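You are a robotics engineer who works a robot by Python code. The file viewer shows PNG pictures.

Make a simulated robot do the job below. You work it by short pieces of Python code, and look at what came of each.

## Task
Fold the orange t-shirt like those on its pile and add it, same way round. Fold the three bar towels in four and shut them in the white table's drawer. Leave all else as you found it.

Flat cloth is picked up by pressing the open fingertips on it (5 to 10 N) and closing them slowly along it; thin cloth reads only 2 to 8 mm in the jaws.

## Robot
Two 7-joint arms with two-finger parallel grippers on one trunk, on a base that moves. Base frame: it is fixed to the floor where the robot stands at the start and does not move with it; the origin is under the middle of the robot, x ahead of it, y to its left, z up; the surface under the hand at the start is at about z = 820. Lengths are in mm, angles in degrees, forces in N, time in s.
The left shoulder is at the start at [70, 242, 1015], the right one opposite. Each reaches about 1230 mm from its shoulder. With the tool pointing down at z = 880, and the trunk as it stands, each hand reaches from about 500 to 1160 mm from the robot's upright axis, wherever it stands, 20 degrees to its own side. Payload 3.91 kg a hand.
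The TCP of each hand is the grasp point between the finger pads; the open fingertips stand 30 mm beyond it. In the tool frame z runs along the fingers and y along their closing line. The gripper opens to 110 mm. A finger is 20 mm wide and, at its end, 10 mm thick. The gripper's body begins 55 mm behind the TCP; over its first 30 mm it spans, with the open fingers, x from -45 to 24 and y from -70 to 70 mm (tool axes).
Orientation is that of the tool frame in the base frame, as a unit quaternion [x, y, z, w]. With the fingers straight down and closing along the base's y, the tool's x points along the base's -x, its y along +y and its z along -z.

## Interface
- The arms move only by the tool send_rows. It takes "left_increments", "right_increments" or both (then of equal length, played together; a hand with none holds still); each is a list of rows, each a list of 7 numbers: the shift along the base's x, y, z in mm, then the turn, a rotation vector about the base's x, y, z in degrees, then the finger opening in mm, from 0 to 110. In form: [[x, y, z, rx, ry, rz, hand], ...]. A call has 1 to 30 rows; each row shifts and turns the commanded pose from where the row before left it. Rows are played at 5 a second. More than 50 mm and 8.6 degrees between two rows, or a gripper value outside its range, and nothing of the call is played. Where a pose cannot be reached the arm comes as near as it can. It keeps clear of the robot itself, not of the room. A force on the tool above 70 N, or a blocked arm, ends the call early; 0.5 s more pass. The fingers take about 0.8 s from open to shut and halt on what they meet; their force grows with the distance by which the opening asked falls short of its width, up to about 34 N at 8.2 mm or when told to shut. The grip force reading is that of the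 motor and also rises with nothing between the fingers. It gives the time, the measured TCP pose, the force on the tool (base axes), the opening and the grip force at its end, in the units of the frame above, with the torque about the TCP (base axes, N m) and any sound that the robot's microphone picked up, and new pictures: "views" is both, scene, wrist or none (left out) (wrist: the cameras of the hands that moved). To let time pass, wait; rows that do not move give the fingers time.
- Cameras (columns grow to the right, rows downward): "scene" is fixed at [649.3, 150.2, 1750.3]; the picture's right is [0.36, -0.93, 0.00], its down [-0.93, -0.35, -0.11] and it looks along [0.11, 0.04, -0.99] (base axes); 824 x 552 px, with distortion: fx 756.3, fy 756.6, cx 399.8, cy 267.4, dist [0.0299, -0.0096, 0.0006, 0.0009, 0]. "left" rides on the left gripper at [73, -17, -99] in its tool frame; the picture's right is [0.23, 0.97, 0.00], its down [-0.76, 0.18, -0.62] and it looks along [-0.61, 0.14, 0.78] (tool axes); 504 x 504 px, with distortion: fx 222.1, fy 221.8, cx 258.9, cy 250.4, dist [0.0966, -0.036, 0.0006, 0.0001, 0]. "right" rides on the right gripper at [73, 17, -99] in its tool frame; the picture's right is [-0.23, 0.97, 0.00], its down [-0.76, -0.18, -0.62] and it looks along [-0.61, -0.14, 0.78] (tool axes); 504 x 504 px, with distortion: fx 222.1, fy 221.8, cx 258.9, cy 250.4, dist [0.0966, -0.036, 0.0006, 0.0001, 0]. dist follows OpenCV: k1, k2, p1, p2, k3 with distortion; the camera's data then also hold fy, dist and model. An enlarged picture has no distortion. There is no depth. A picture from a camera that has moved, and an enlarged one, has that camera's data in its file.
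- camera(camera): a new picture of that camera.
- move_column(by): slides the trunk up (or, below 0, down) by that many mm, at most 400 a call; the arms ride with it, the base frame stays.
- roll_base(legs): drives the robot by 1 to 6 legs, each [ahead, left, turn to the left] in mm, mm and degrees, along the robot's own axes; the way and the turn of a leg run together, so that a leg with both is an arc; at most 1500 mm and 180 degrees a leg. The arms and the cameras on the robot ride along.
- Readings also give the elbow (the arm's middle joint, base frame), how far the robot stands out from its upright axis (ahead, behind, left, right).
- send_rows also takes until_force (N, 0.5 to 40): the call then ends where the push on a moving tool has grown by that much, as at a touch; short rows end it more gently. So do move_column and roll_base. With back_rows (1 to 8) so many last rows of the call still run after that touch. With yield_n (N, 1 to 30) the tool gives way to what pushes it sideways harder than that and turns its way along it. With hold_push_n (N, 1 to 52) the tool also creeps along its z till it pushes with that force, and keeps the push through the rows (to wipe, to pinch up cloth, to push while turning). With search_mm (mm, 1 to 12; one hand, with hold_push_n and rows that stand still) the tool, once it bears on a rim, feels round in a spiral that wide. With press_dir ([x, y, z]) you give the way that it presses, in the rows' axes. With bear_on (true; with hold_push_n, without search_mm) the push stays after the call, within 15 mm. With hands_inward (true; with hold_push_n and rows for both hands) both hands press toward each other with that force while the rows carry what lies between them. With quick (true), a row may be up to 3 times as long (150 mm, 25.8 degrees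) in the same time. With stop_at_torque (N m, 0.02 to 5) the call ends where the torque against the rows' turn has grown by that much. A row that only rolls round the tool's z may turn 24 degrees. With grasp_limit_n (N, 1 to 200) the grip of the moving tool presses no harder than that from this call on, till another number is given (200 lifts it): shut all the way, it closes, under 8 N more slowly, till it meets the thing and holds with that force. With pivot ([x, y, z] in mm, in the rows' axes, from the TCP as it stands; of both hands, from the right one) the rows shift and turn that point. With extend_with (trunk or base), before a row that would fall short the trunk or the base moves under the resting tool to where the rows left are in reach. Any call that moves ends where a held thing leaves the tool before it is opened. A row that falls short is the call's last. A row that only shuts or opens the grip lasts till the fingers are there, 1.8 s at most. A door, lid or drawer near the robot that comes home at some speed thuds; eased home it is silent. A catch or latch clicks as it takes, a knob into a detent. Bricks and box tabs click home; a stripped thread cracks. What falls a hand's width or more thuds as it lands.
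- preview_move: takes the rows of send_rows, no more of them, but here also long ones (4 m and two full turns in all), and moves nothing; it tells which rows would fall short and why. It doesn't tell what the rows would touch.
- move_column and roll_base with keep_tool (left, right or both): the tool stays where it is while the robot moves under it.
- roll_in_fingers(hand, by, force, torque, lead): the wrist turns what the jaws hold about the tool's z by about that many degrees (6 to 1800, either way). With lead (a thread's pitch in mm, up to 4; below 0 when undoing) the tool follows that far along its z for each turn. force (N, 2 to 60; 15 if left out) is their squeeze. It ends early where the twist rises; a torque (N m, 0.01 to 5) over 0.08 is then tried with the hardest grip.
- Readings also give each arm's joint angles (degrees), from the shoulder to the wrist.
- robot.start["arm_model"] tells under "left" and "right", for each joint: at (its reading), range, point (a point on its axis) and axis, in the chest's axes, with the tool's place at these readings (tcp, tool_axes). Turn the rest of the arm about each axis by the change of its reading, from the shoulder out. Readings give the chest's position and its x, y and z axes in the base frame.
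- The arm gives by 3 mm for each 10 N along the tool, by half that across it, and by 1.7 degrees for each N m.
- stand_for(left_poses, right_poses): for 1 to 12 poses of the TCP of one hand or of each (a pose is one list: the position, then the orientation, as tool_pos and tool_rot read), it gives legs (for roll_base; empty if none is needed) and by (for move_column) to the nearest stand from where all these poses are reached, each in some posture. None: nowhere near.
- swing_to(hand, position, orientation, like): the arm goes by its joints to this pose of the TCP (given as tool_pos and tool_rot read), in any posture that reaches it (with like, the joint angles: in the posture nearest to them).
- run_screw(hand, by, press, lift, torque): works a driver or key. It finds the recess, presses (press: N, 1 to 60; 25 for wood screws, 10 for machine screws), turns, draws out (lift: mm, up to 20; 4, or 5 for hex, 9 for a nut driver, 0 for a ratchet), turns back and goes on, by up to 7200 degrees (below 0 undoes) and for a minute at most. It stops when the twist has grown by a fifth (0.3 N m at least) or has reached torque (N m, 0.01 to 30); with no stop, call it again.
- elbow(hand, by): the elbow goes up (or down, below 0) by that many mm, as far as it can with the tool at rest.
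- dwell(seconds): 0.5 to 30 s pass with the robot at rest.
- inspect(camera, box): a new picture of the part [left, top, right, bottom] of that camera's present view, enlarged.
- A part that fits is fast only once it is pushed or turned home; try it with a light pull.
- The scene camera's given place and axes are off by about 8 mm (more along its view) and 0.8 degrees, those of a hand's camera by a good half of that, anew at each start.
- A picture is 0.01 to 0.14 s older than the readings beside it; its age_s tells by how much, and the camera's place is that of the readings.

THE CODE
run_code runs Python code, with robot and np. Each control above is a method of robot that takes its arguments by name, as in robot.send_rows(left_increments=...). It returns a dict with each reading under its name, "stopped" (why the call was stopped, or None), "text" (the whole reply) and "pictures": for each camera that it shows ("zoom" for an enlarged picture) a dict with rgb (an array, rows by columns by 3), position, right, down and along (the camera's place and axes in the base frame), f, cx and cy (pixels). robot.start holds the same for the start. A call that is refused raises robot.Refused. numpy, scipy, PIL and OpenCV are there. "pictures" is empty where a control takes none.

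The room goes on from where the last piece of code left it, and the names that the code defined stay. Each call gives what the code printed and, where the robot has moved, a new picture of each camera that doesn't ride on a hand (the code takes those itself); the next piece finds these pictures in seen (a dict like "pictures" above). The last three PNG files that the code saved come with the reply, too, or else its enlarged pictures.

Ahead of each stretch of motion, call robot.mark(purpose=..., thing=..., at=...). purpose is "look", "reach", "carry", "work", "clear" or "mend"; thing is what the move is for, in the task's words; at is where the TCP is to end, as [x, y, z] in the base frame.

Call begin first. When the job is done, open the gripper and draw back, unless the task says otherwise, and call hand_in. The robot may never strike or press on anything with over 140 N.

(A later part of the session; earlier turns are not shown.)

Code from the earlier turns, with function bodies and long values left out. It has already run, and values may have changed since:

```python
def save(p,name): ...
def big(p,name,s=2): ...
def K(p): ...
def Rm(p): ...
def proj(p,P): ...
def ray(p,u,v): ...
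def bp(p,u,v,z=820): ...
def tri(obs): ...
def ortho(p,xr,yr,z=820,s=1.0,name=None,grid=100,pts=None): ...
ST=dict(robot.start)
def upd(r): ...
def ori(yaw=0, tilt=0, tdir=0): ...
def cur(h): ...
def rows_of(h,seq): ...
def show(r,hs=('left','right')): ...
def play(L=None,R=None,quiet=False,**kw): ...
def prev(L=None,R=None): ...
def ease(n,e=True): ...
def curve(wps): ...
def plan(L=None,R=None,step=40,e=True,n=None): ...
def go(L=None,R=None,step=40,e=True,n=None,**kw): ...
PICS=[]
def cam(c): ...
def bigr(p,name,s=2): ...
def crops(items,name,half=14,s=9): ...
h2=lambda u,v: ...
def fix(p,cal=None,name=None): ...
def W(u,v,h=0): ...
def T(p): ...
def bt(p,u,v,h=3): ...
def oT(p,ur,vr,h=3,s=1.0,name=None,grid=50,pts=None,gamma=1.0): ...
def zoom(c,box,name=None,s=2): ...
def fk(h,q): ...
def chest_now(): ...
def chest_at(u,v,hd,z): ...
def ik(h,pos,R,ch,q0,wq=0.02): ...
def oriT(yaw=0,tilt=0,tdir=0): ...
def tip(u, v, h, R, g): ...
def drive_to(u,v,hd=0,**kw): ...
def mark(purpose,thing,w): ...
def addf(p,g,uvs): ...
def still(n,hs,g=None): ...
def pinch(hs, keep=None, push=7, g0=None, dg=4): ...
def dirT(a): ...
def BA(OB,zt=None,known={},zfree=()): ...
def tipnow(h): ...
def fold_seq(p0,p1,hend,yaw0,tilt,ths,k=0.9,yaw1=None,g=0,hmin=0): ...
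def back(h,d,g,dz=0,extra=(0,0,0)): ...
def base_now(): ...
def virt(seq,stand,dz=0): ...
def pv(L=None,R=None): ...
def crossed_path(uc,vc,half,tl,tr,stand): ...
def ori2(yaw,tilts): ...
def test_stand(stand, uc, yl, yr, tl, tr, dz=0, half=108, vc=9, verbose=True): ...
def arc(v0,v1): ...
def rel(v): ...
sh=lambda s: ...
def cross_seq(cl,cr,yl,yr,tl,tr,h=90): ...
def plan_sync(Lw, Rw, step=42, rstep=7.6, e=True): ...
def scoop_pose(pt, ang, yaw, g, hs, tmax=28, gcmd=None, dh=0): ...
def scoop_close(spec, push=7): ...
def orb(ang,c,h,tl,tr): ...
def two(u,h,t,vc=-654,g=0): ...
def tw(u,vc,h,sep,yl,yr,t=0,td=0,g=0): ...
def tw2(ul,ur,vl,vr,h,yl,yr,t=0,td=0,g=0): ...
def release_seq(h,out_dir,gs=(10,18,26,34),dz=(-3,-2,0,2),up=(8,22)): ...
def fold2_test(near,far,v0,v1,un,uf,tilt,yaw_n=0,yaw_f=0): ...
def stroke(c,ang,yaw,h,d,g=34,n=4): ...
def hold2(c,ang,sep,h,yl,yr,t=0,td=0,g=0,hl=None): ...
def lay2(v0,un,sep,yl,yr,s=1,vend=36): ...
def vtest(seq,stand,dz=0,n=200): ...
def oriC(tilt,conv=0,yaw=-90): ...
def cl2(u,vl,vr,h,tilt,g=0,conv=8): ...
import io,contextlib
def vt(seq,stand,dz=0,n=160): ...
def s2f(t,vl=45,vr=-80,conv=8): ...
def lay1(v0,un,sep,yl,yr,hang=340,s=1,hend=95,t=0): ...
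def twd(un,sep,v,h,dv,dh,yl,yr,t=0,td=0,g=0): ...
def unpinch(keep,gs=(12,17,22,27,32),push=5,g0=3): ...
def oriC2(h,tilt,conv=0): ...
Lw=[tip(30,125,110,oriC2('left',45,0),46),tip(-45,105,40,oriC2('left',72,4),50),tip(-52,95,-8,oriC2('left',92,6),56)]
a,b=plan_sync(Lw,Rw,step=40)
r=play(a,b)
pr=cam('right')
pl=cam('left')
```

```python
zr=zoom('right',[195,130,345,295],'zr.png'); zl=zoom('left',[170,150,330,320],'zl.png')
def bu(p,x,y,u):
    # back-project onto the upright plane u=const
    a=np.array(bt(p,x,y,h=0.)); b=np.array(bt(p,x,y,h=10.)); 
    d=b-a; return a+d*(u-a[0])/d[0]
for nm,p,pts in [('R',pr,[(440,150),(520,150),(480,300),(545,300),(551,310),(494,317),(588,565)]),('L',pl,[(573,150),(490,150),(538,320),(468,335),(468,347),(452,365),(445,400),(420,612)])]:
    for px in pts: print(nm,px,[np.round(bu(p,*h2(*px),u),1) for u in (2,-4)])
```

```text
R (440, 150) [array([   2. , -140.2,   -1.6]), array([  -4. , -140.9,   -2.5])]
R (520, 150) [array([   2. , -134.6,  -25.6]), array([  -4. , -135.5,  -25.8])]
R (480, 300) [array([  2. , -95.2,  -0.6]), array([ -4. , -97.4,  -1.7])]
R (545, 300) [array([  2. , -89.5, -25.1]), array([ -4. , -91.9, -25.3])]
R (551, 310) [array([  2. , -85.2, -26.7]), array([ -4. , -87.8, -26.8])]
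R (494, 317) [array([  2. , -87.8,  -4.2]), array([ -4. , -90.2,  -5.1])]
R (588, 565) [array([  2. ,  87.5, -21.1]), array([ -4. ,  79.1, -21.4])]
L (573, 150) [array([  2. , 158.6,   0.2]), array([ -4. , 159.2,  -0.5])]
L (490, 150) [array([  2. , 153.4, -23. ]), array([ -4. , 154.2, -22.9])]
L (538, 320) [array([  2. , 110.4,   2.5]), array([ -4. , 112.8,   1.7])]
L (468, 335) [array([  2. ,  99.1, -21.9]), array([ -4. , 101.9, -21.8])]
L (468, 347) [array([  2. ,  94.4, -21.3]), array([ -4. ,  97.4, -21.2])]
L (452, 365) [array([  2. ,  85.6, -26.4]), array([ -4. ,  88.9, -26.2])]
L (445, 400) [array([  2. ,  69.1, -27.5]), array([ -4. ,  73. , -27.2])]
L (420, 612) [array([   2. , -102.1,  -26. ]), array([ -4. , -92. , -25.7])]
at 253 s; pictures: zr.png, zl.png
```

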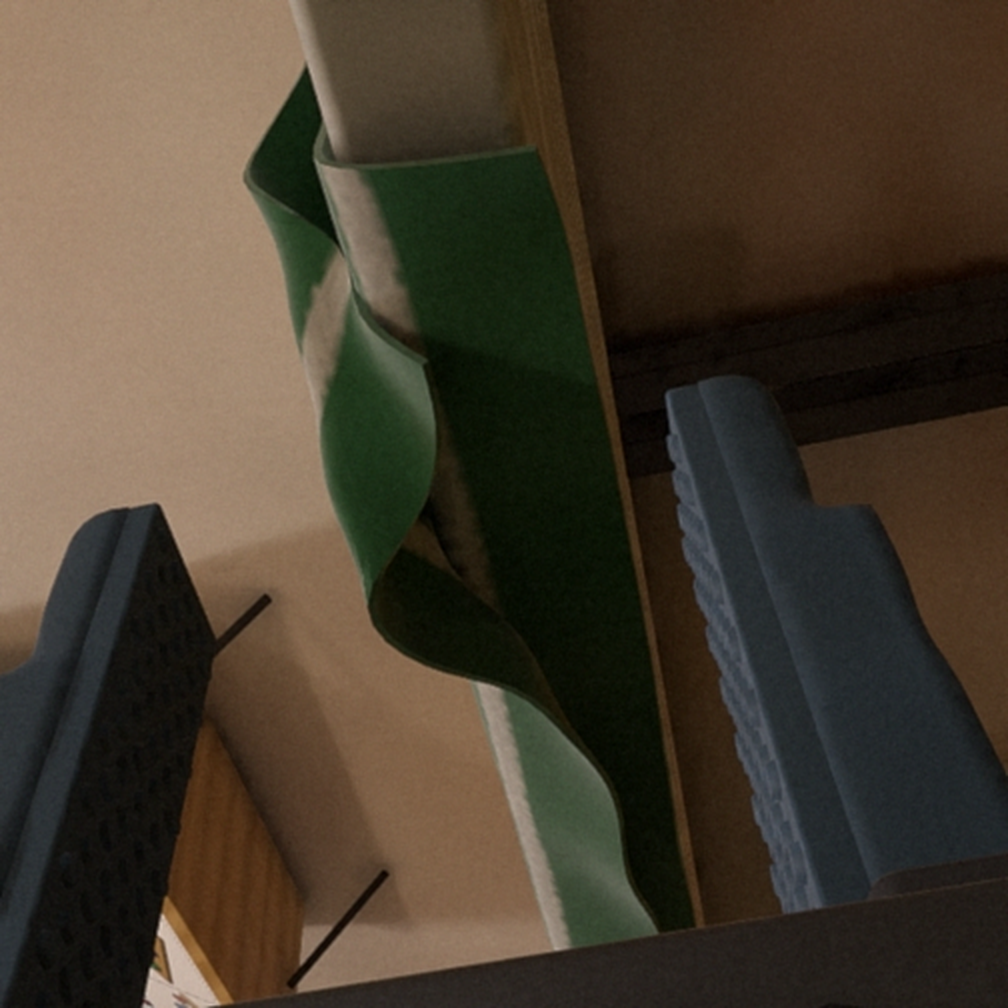

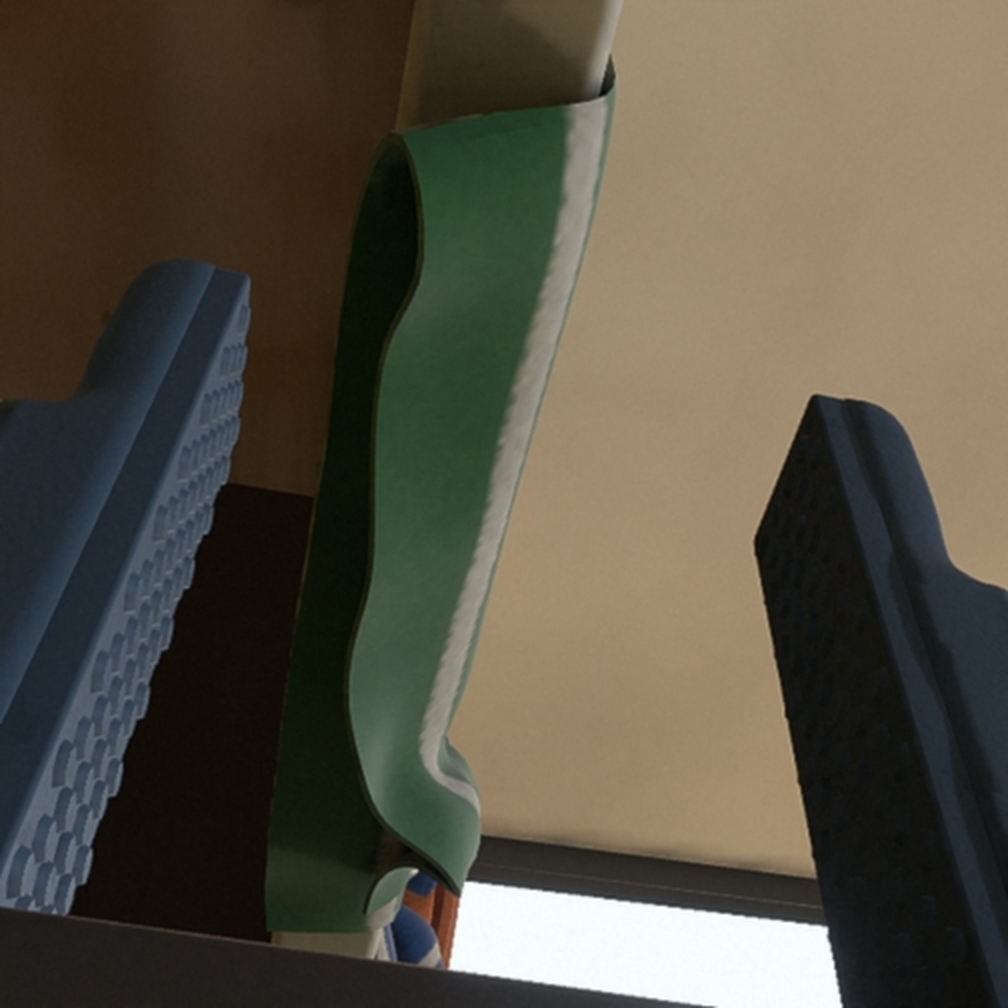

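```python
def fing(h,u,v,hh,t,g,conv=5,which=-1,gc=None):
    # pose by the inner tip edge of the lower (which=-1) or upper (+1) finger
    n=np.array([np.cos(np.radians(t)),np.sin(np.radians(t))])
    c=np.array([u,hh])-which*n*g/2
    return tip(c[0],v,c[1],oriC2(h,t,conv),g if gc is None else gc)
def f2(u,hh,t,g,vl,vr,which=-1,conv=5,gc=None):
    return (fing('left',u,vl,hh,t,g,conv,which,gc),fing('right',u,vr,hh,t,g,conv,which,gc))
def run2(seq,step=25,rstep=7.6,quiet=False,chk=True,**kw):
    a,b=plan_sync([x[0] for x in seq],[x[1] for x in seq],step=step,rstep=rstep)
    if chk:
        with contextlib.redirect_stdout(io.StringIO()): t=prev(a,b)['text']
        if 'every row' not in t: raise RuntimeError(t)
    return play(a,b,quiet=quiet,**kw)
vl,vr=86,-10
seq=[f2(-25,18,86,62,vl,vr,1),f2(26,16,84,62,vl,vr,1),f2(28,7,84,62,vl,vr,1)]
mark('work','green bar towel',seq[-1][0])
r=run2(seq,step=22)
ps=cam('scene'); pr=cam('right'); pl=cam('left')
big(pr,'r.png'); big(pl,'l.png'); print(tipnow('left'),tipnow('right'))
```

```text
t 255.1 stopped None
  left [475.3, 256.5, 799.1] F [0.1, -0.5, 0.3] open 62.8 gf 0.0 J [56.7, 44.3, -108.2, 126.3, -41.3, -86.8, 16.1] elb [229.0, 723.0, 982.0]
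  right [485.8, 155.7, 800.0] F [-0.3, 0.0, -0.2] open 61.2 gf 0.1 J [42.0, 33.4, -91.3, 121.9, -43.4, -84.8, 1.8] elb [318.0, -379.0, 867.0]
  >> left joints allow a turn about the tool's z of: [190.0, -150.0] | right joints allow a turn about the tool's z of: [220.0, -220.0]
[ 24.7  87.  -23.8] [ 24.9  -9.4 -23. ]
at 255 s; pictures: scene, r.png, l.png
```

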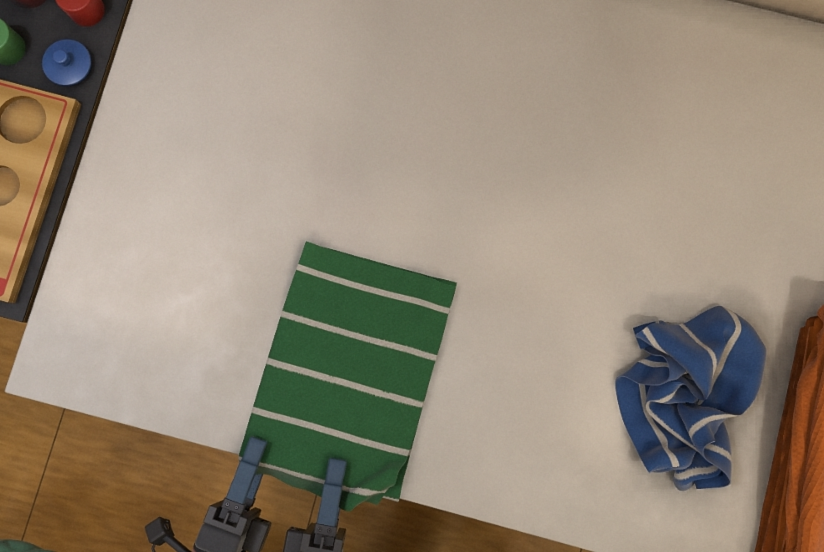

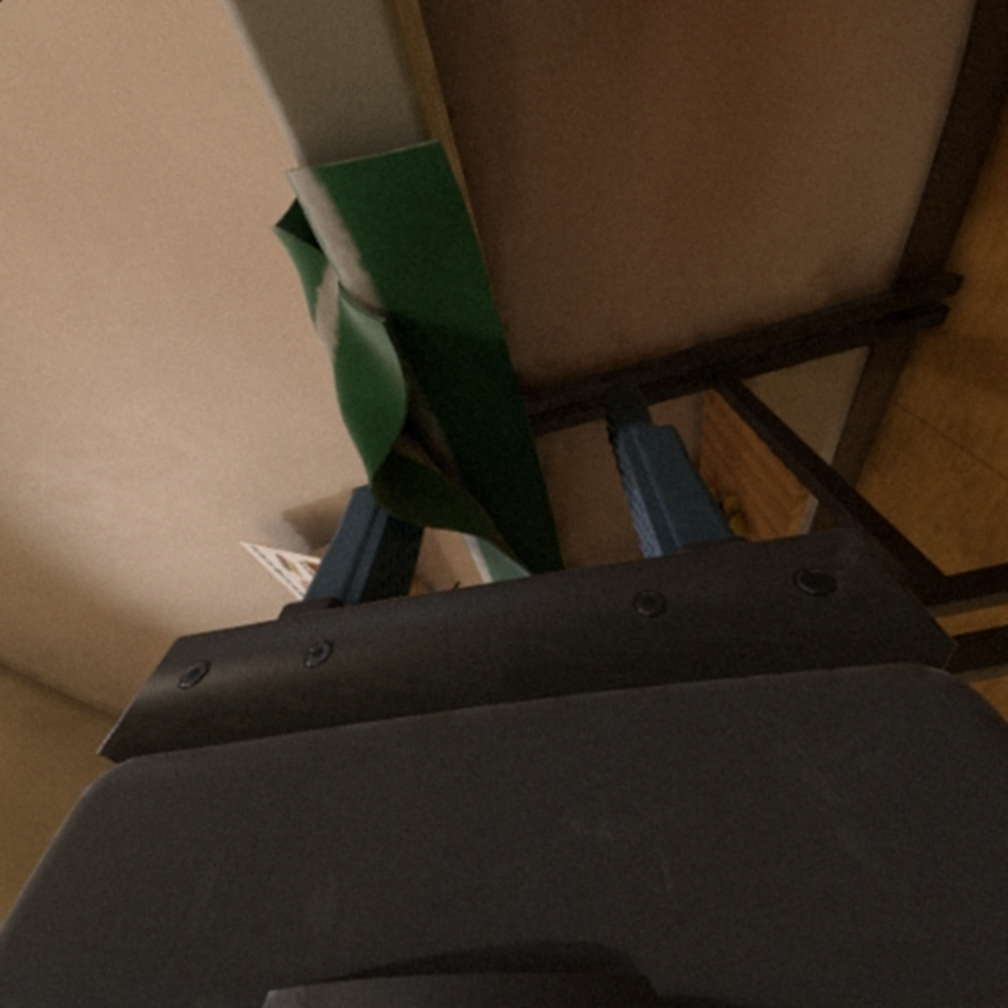

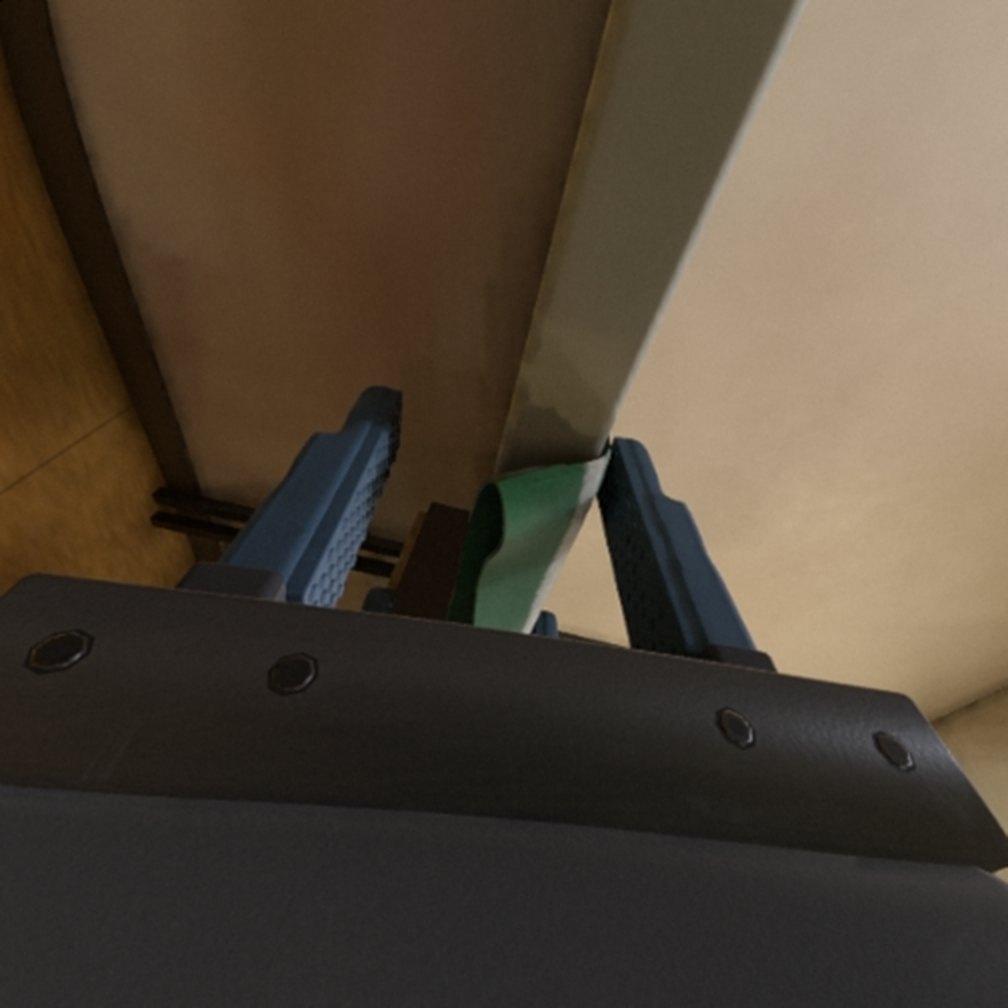

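```python
try:
    r=robot.send_rows(**still(4,['left','right']),hold_push_n=3,press_dir=[0,0,-1]); upd(r); show(r)
    print(tipnow('left'),tipnow('right'))
    d=-np.array(dirT(0))*10/3
    rows=[[float(d[0]),float(d[1]),0,0,0,0,62]]*3
    if min(ST['left_force on the tool'][2] if 'left_force on the tool' in ST else 3,3)>1:
        r=robot.send_rows(left_increments=rows,right_increments=rows,hold_push_n=3,press_dir=[0,0,-1]); upd(r); show(r)
except robot.Refused as e: print('refused',e)
print(tipnow('left'),tipnow('right'))
ps=cam('scene'); pr=cam('right'); pl=cam('left')
oT(ps,(-80,380),(-260,300),h=2,s=2,name='o.png');big(pr,'r.png'); big(pl,'l.png')
```

```text
t 256.2 stopped None
  left [475.4, 256.4, 795.8] F [0.1, -0.2, 0.1] open 62.8 gf 0.0 J [56.4, 44.3, -108.2, 126.0, -41.4, -86.6, 16.2] elb [228.9, 722.0, 981.0]
  right [486.1, 155.8, 796.0] F [-0.1, -0.2, -0.3] open 61.2 gf 0.0 J [41.8, 33.4, -91.4, 121.5, -43.6, -84.5, 2.0] elb [317.1, -378.0, 866.0]
  >> left joints allow a turn about the tool's z of: [190.0, -150.0] | right joints allow a turn about the tool's z of: [220.0, -220.0]
[ 24.8  86.8 -27.1] [ 25.2  -9.3 -27. ]
t 257.3 stopped None
  left [465.1, 254.5, 793.8] F [0.2, -0.1, 1.4] open 63.2 gf 0.6 J [55.6, 44.3, -108.4, 126.6, -42.3, -87.3, 15.9] elb [225.0, 722.0, 976.0]
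  right [476.3, 154.6, 794.1] F [0.8, 0.2, 2.4] open 62.0 gf 2.1 J [41.1, 33.4, -91.7, 122.0, -44.7, -85.1, 1.9] elb [312.0, -379.0, 862.1]
  >> left joints allow a turn about the tool's z of: [190.0, -150.0] | right joints allow a turn about the tool's z of: [220.0, -220.0]
[ 14.4  86.  -29.1] [ 15.4  -9.5 -28.9]
at 258 s; pictures: scene, o.png, r.png, l.png
```

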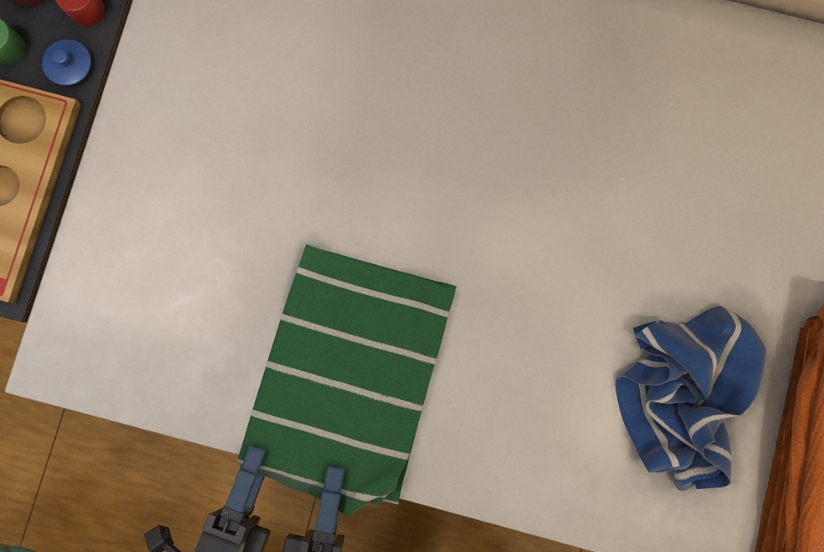

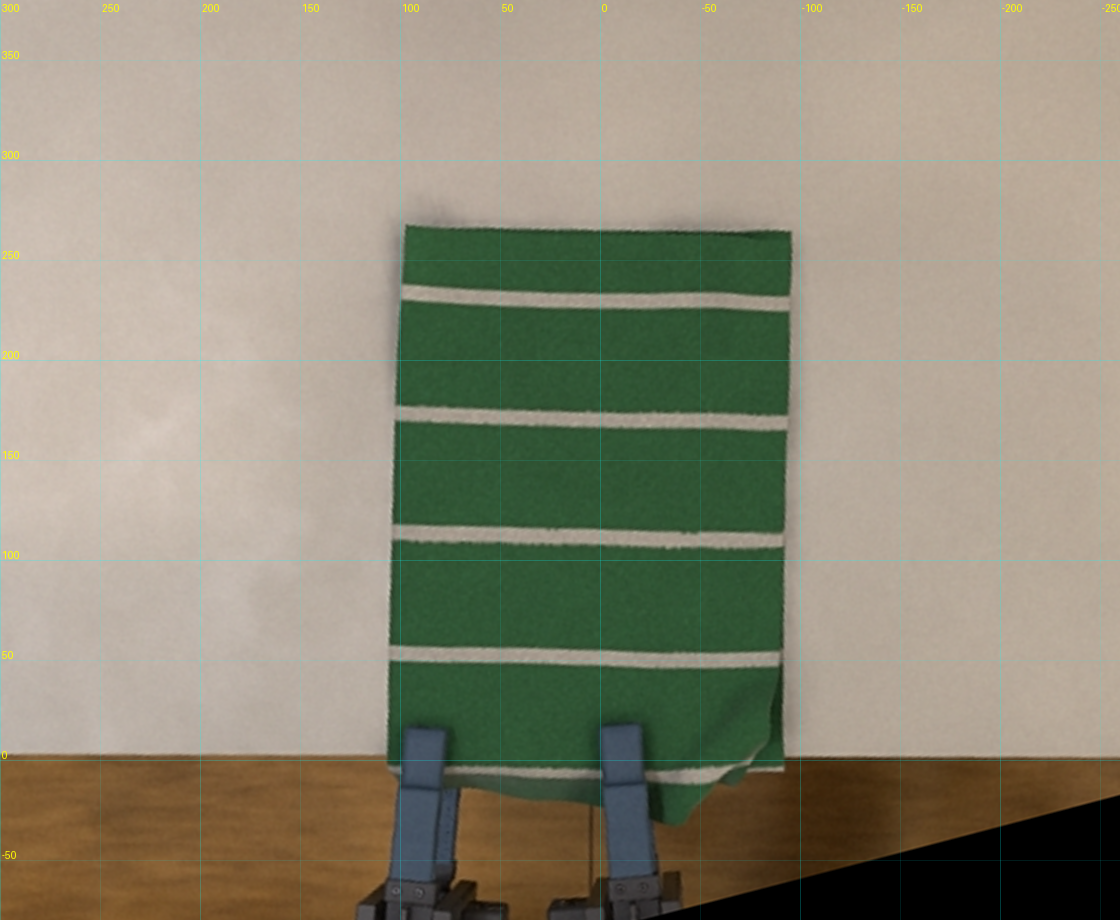

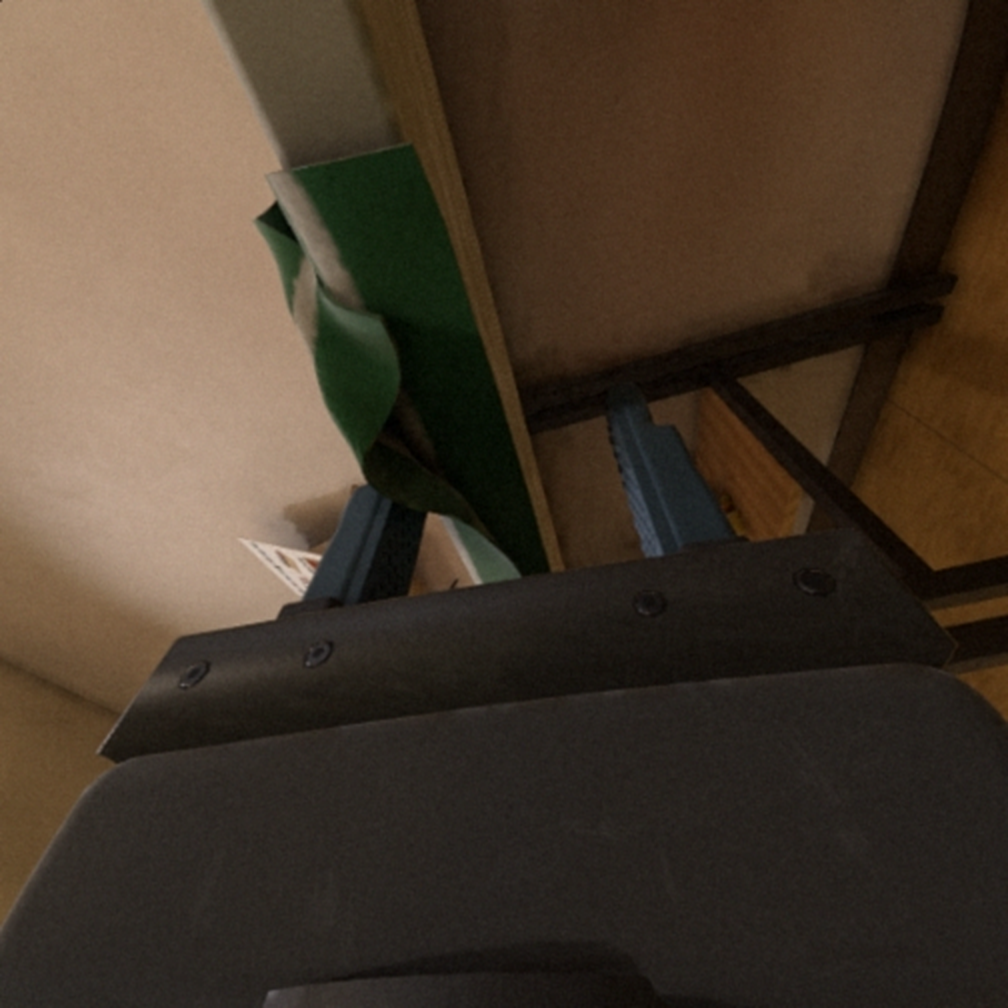

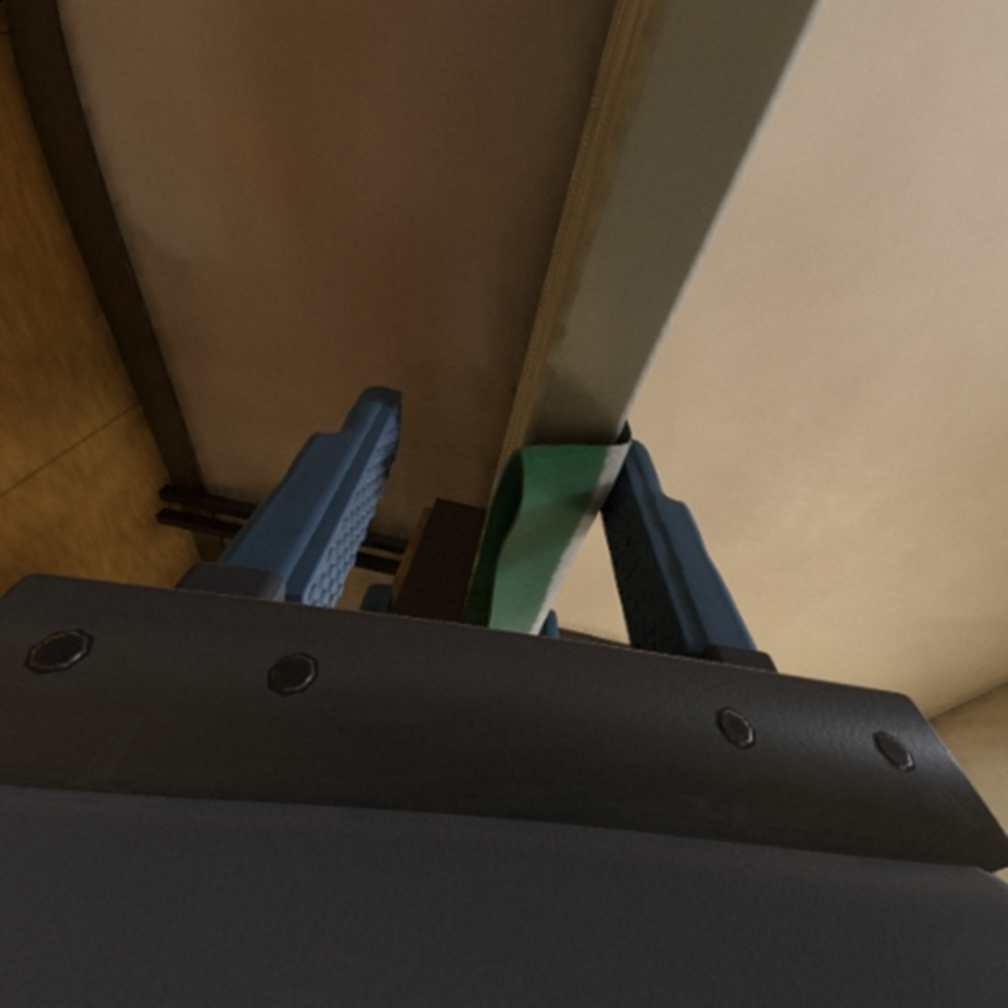

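```python
d=-np.array(dirT(0))*8/3
rows=[[float(d[0]),float(d[1]),0,0,0,0,62]]*3
r=robot.send_rows(left_increments=rows,right_increments=rows,hold_push_n=3,press_dir=[0,0,-1]); upd(r); show(r)
seq=[f2(3,-48,86,60,vl,vr),f2(5,-33,90,52,vl,vr),f2(-2,-26,92,46,vl,vr),f2(-9,-19,93,40,vl,vr),f2(-15,-11,93,34,vl,vr),f2(-18,-3,92,28,vl,vr)]
mark('reach','green bar towel',seq[-1][0])
r=run2(seq,step=9)
ps=cam('scene'); pr=cam('right'); pl=cam('left')
oT(ps,(-80,380),(-260,300),h=2,s=2,name='o.png');big(pr,'r.png'); big(pl,'l.png')
```

```text
t 258.5 stopped None
  left [457.4, 253.8, 793.7] F [0.8, -0.6, 1.6] open 63.2 gf 1.5 J [55.1, 44.4, -108.6, 127.2, -42.9, -87.9, 15.7] elb [223.0, 722.0, 973.0]
  right [468.9, 153.7, 793.9] F [1.5, 0.3, 3.9] open 62.0 gf 2.6 J [40.6, 33.5, -91.8, 122.6, -45.3, -85.5, 1.7] elb [309.0, -380.0, 859.0]
  >> left joints allow a turn about the tool's z of: [190.0, -150.0] | right joints allow a turn about the tool's z of: [220.0, -220.0]
t 261.0 stopped None
  left [431.7, 251.2, 829.3] F [0.2, -0.2, -0.2] open 26.9 gf 0.0 J [54.8, 45.0, -109.6, 130.4, -51.1, -91.8, 13.5] elb [217.0, 726.0, 972.0]
  right [441.6, 150.7, 829.3] F [-0.2, 0.2, -0.5] open 29.2 gf 0.1 J [40.6, 33.9, -93.6, 125.7, -53.8, -88.1, 0.1] elb [307.0, -383.0, 859.0]
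  >> left joints allow a turn about the tool's z of: [210.0, -170.0] | right joints allow a turn about the tool's z of: [210.0, -200.0]
at 261 s; pictures: scene, o.png, r.png, l.png
```

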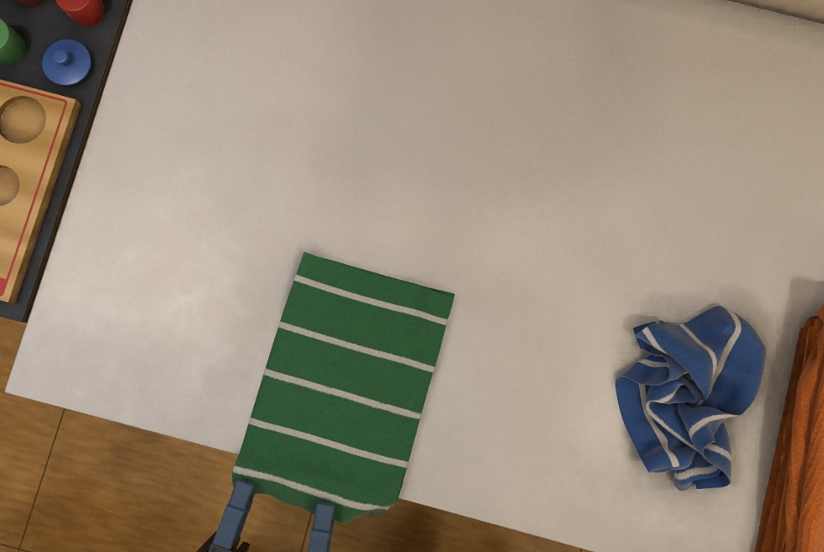

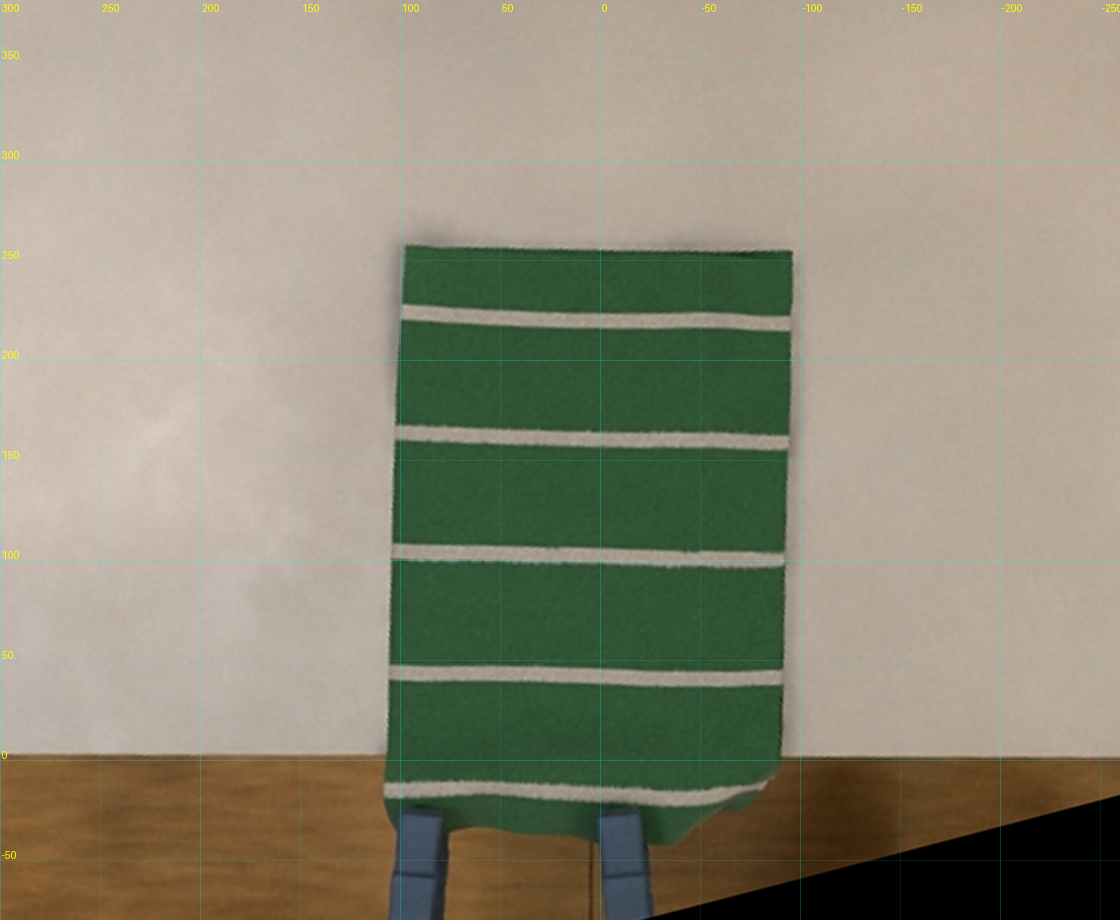

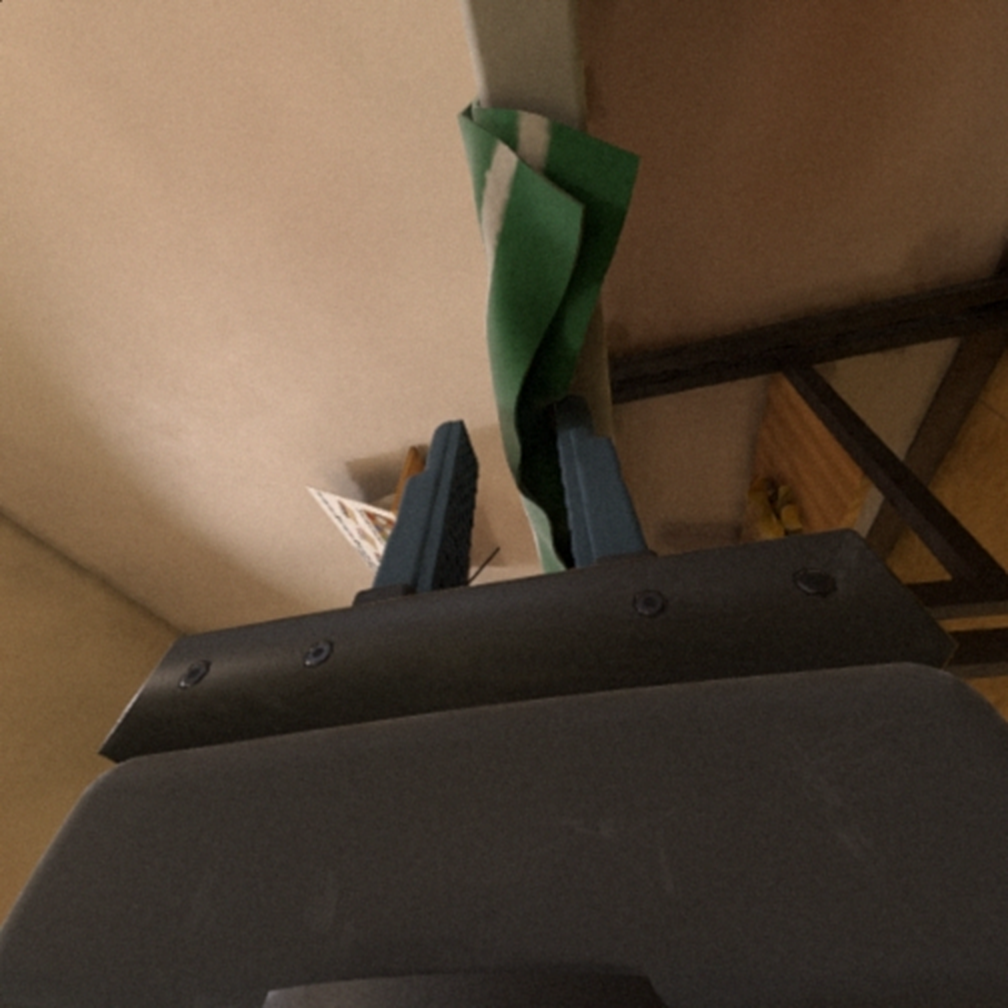

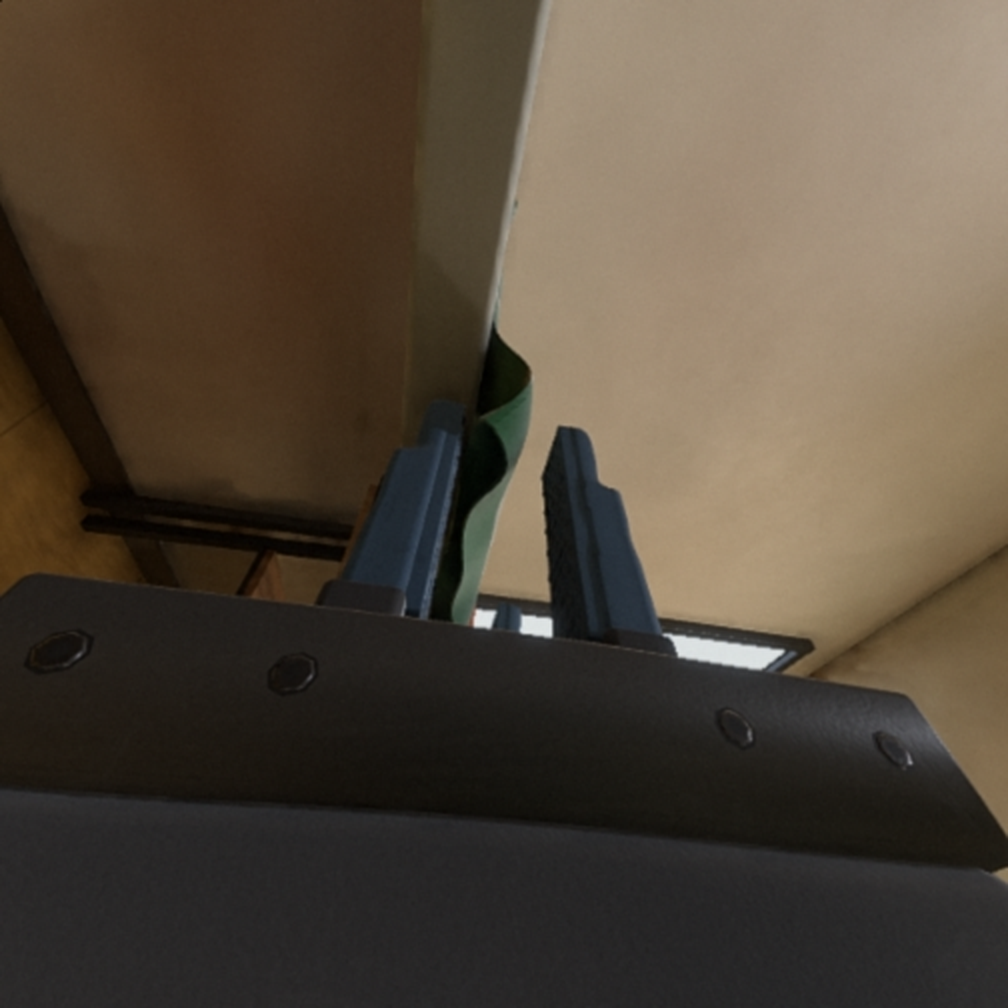

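```python
zr=zoom('right',[220,160,320,295],'zr.png'); zl=zoom('left',[195,155,305,320],'zl.png')
print(tipnow('left'),tipnow('right'))
```

```text
[-19.1  85.9  10.1] [-19.5  -9.6  10.3]
at 261 s; pictures: zr.png, zl.png
```

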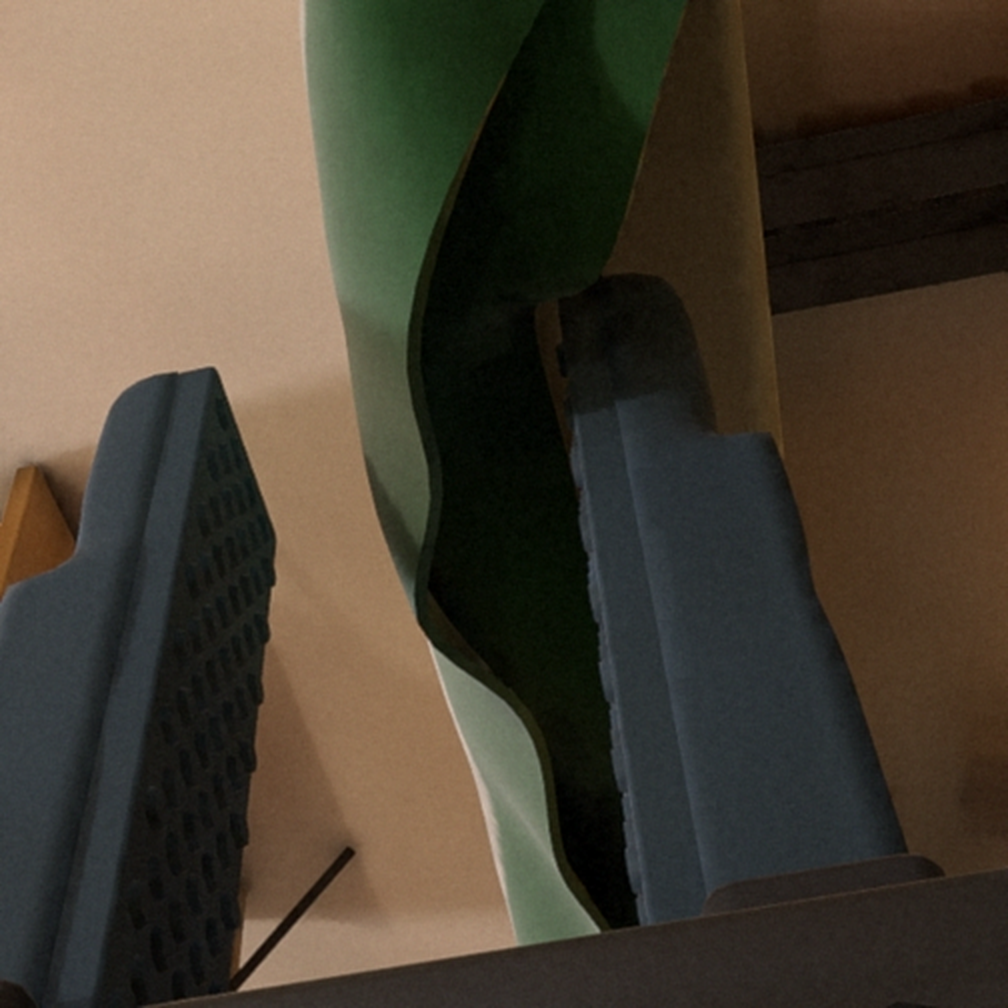

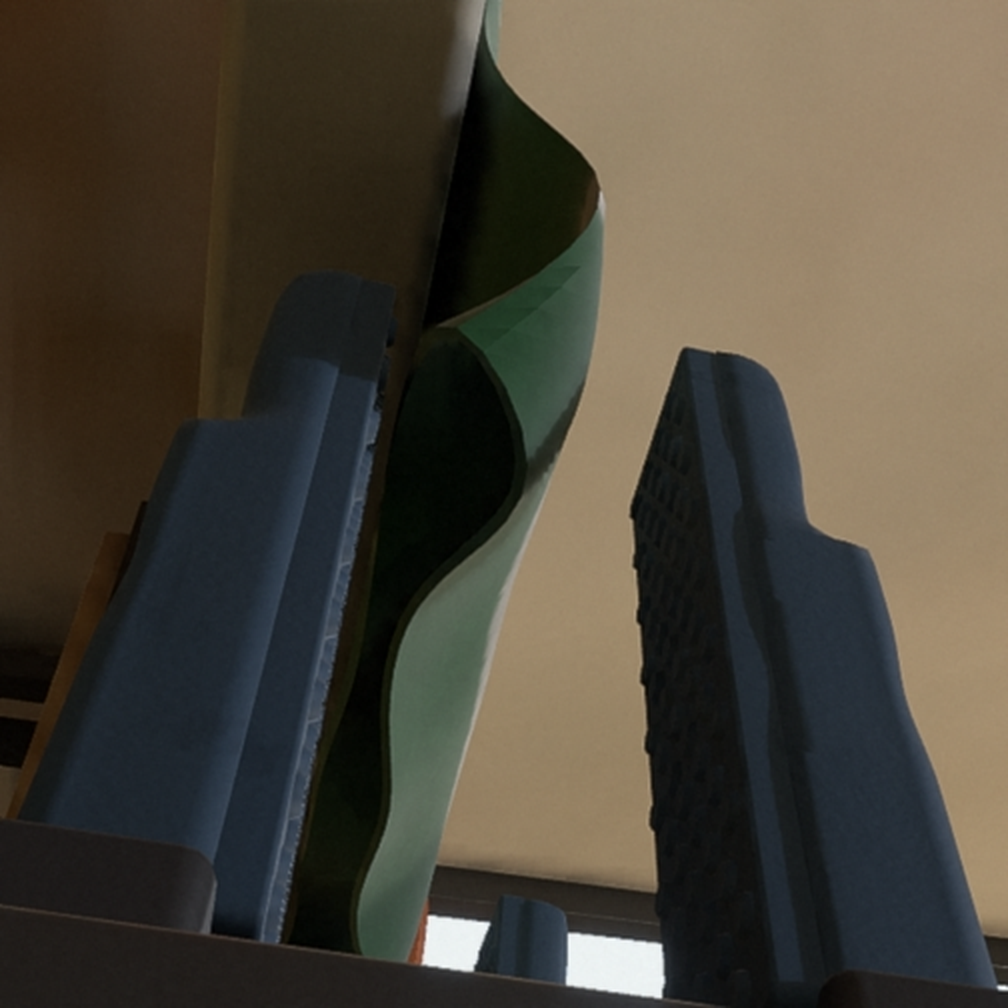

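```python
seq=[f2(-17,-3,108,28,vl,vr),f2(-15,-2,124,28,vl,vr),f2(-6,4,126,26,vl,vr)]
mark('reach','green bar towel',seq[-1][0])
r=run2(seq,step=9,rstep=7)
pr=cam('right'); pl=cam('left'); ps=cam('scene')
oT(ps,(-80,380),(-260,300),h=2,s=2,name='o.png');zr=zoom('right',[170,40,350,295],'zr.png'); zl=zoom('left',[175,135,325,320],'zl.png')
```

```text
t 263.0 stopped None
  left [443.0, 252.7, 816.9] F [0.1, -0.2, 0.1] open 26.9 gf 0.0 J [49.1, 41.1, -108.3, 114.5, -86.7, -98.3, 18.1] elb [212.0, 697.0, 928.0]
  right [453.2, 151.4, 816.4] F [-0.3, 0.2, -0.5] open 26.5 gf 0.1 J [42.0, 31.1, -99.5, 110.2, -88.7, -92.9, 11.6] elb [319.0, -359.0, 856.0]
  >> left joints allow a turn about the tool's z of: [190.0, -150.0] | right joints allow a turn about the tool's z of: [160.0, -180.0]
at 263 s; pictures: scene, o.png, zr.png, zl.png
```

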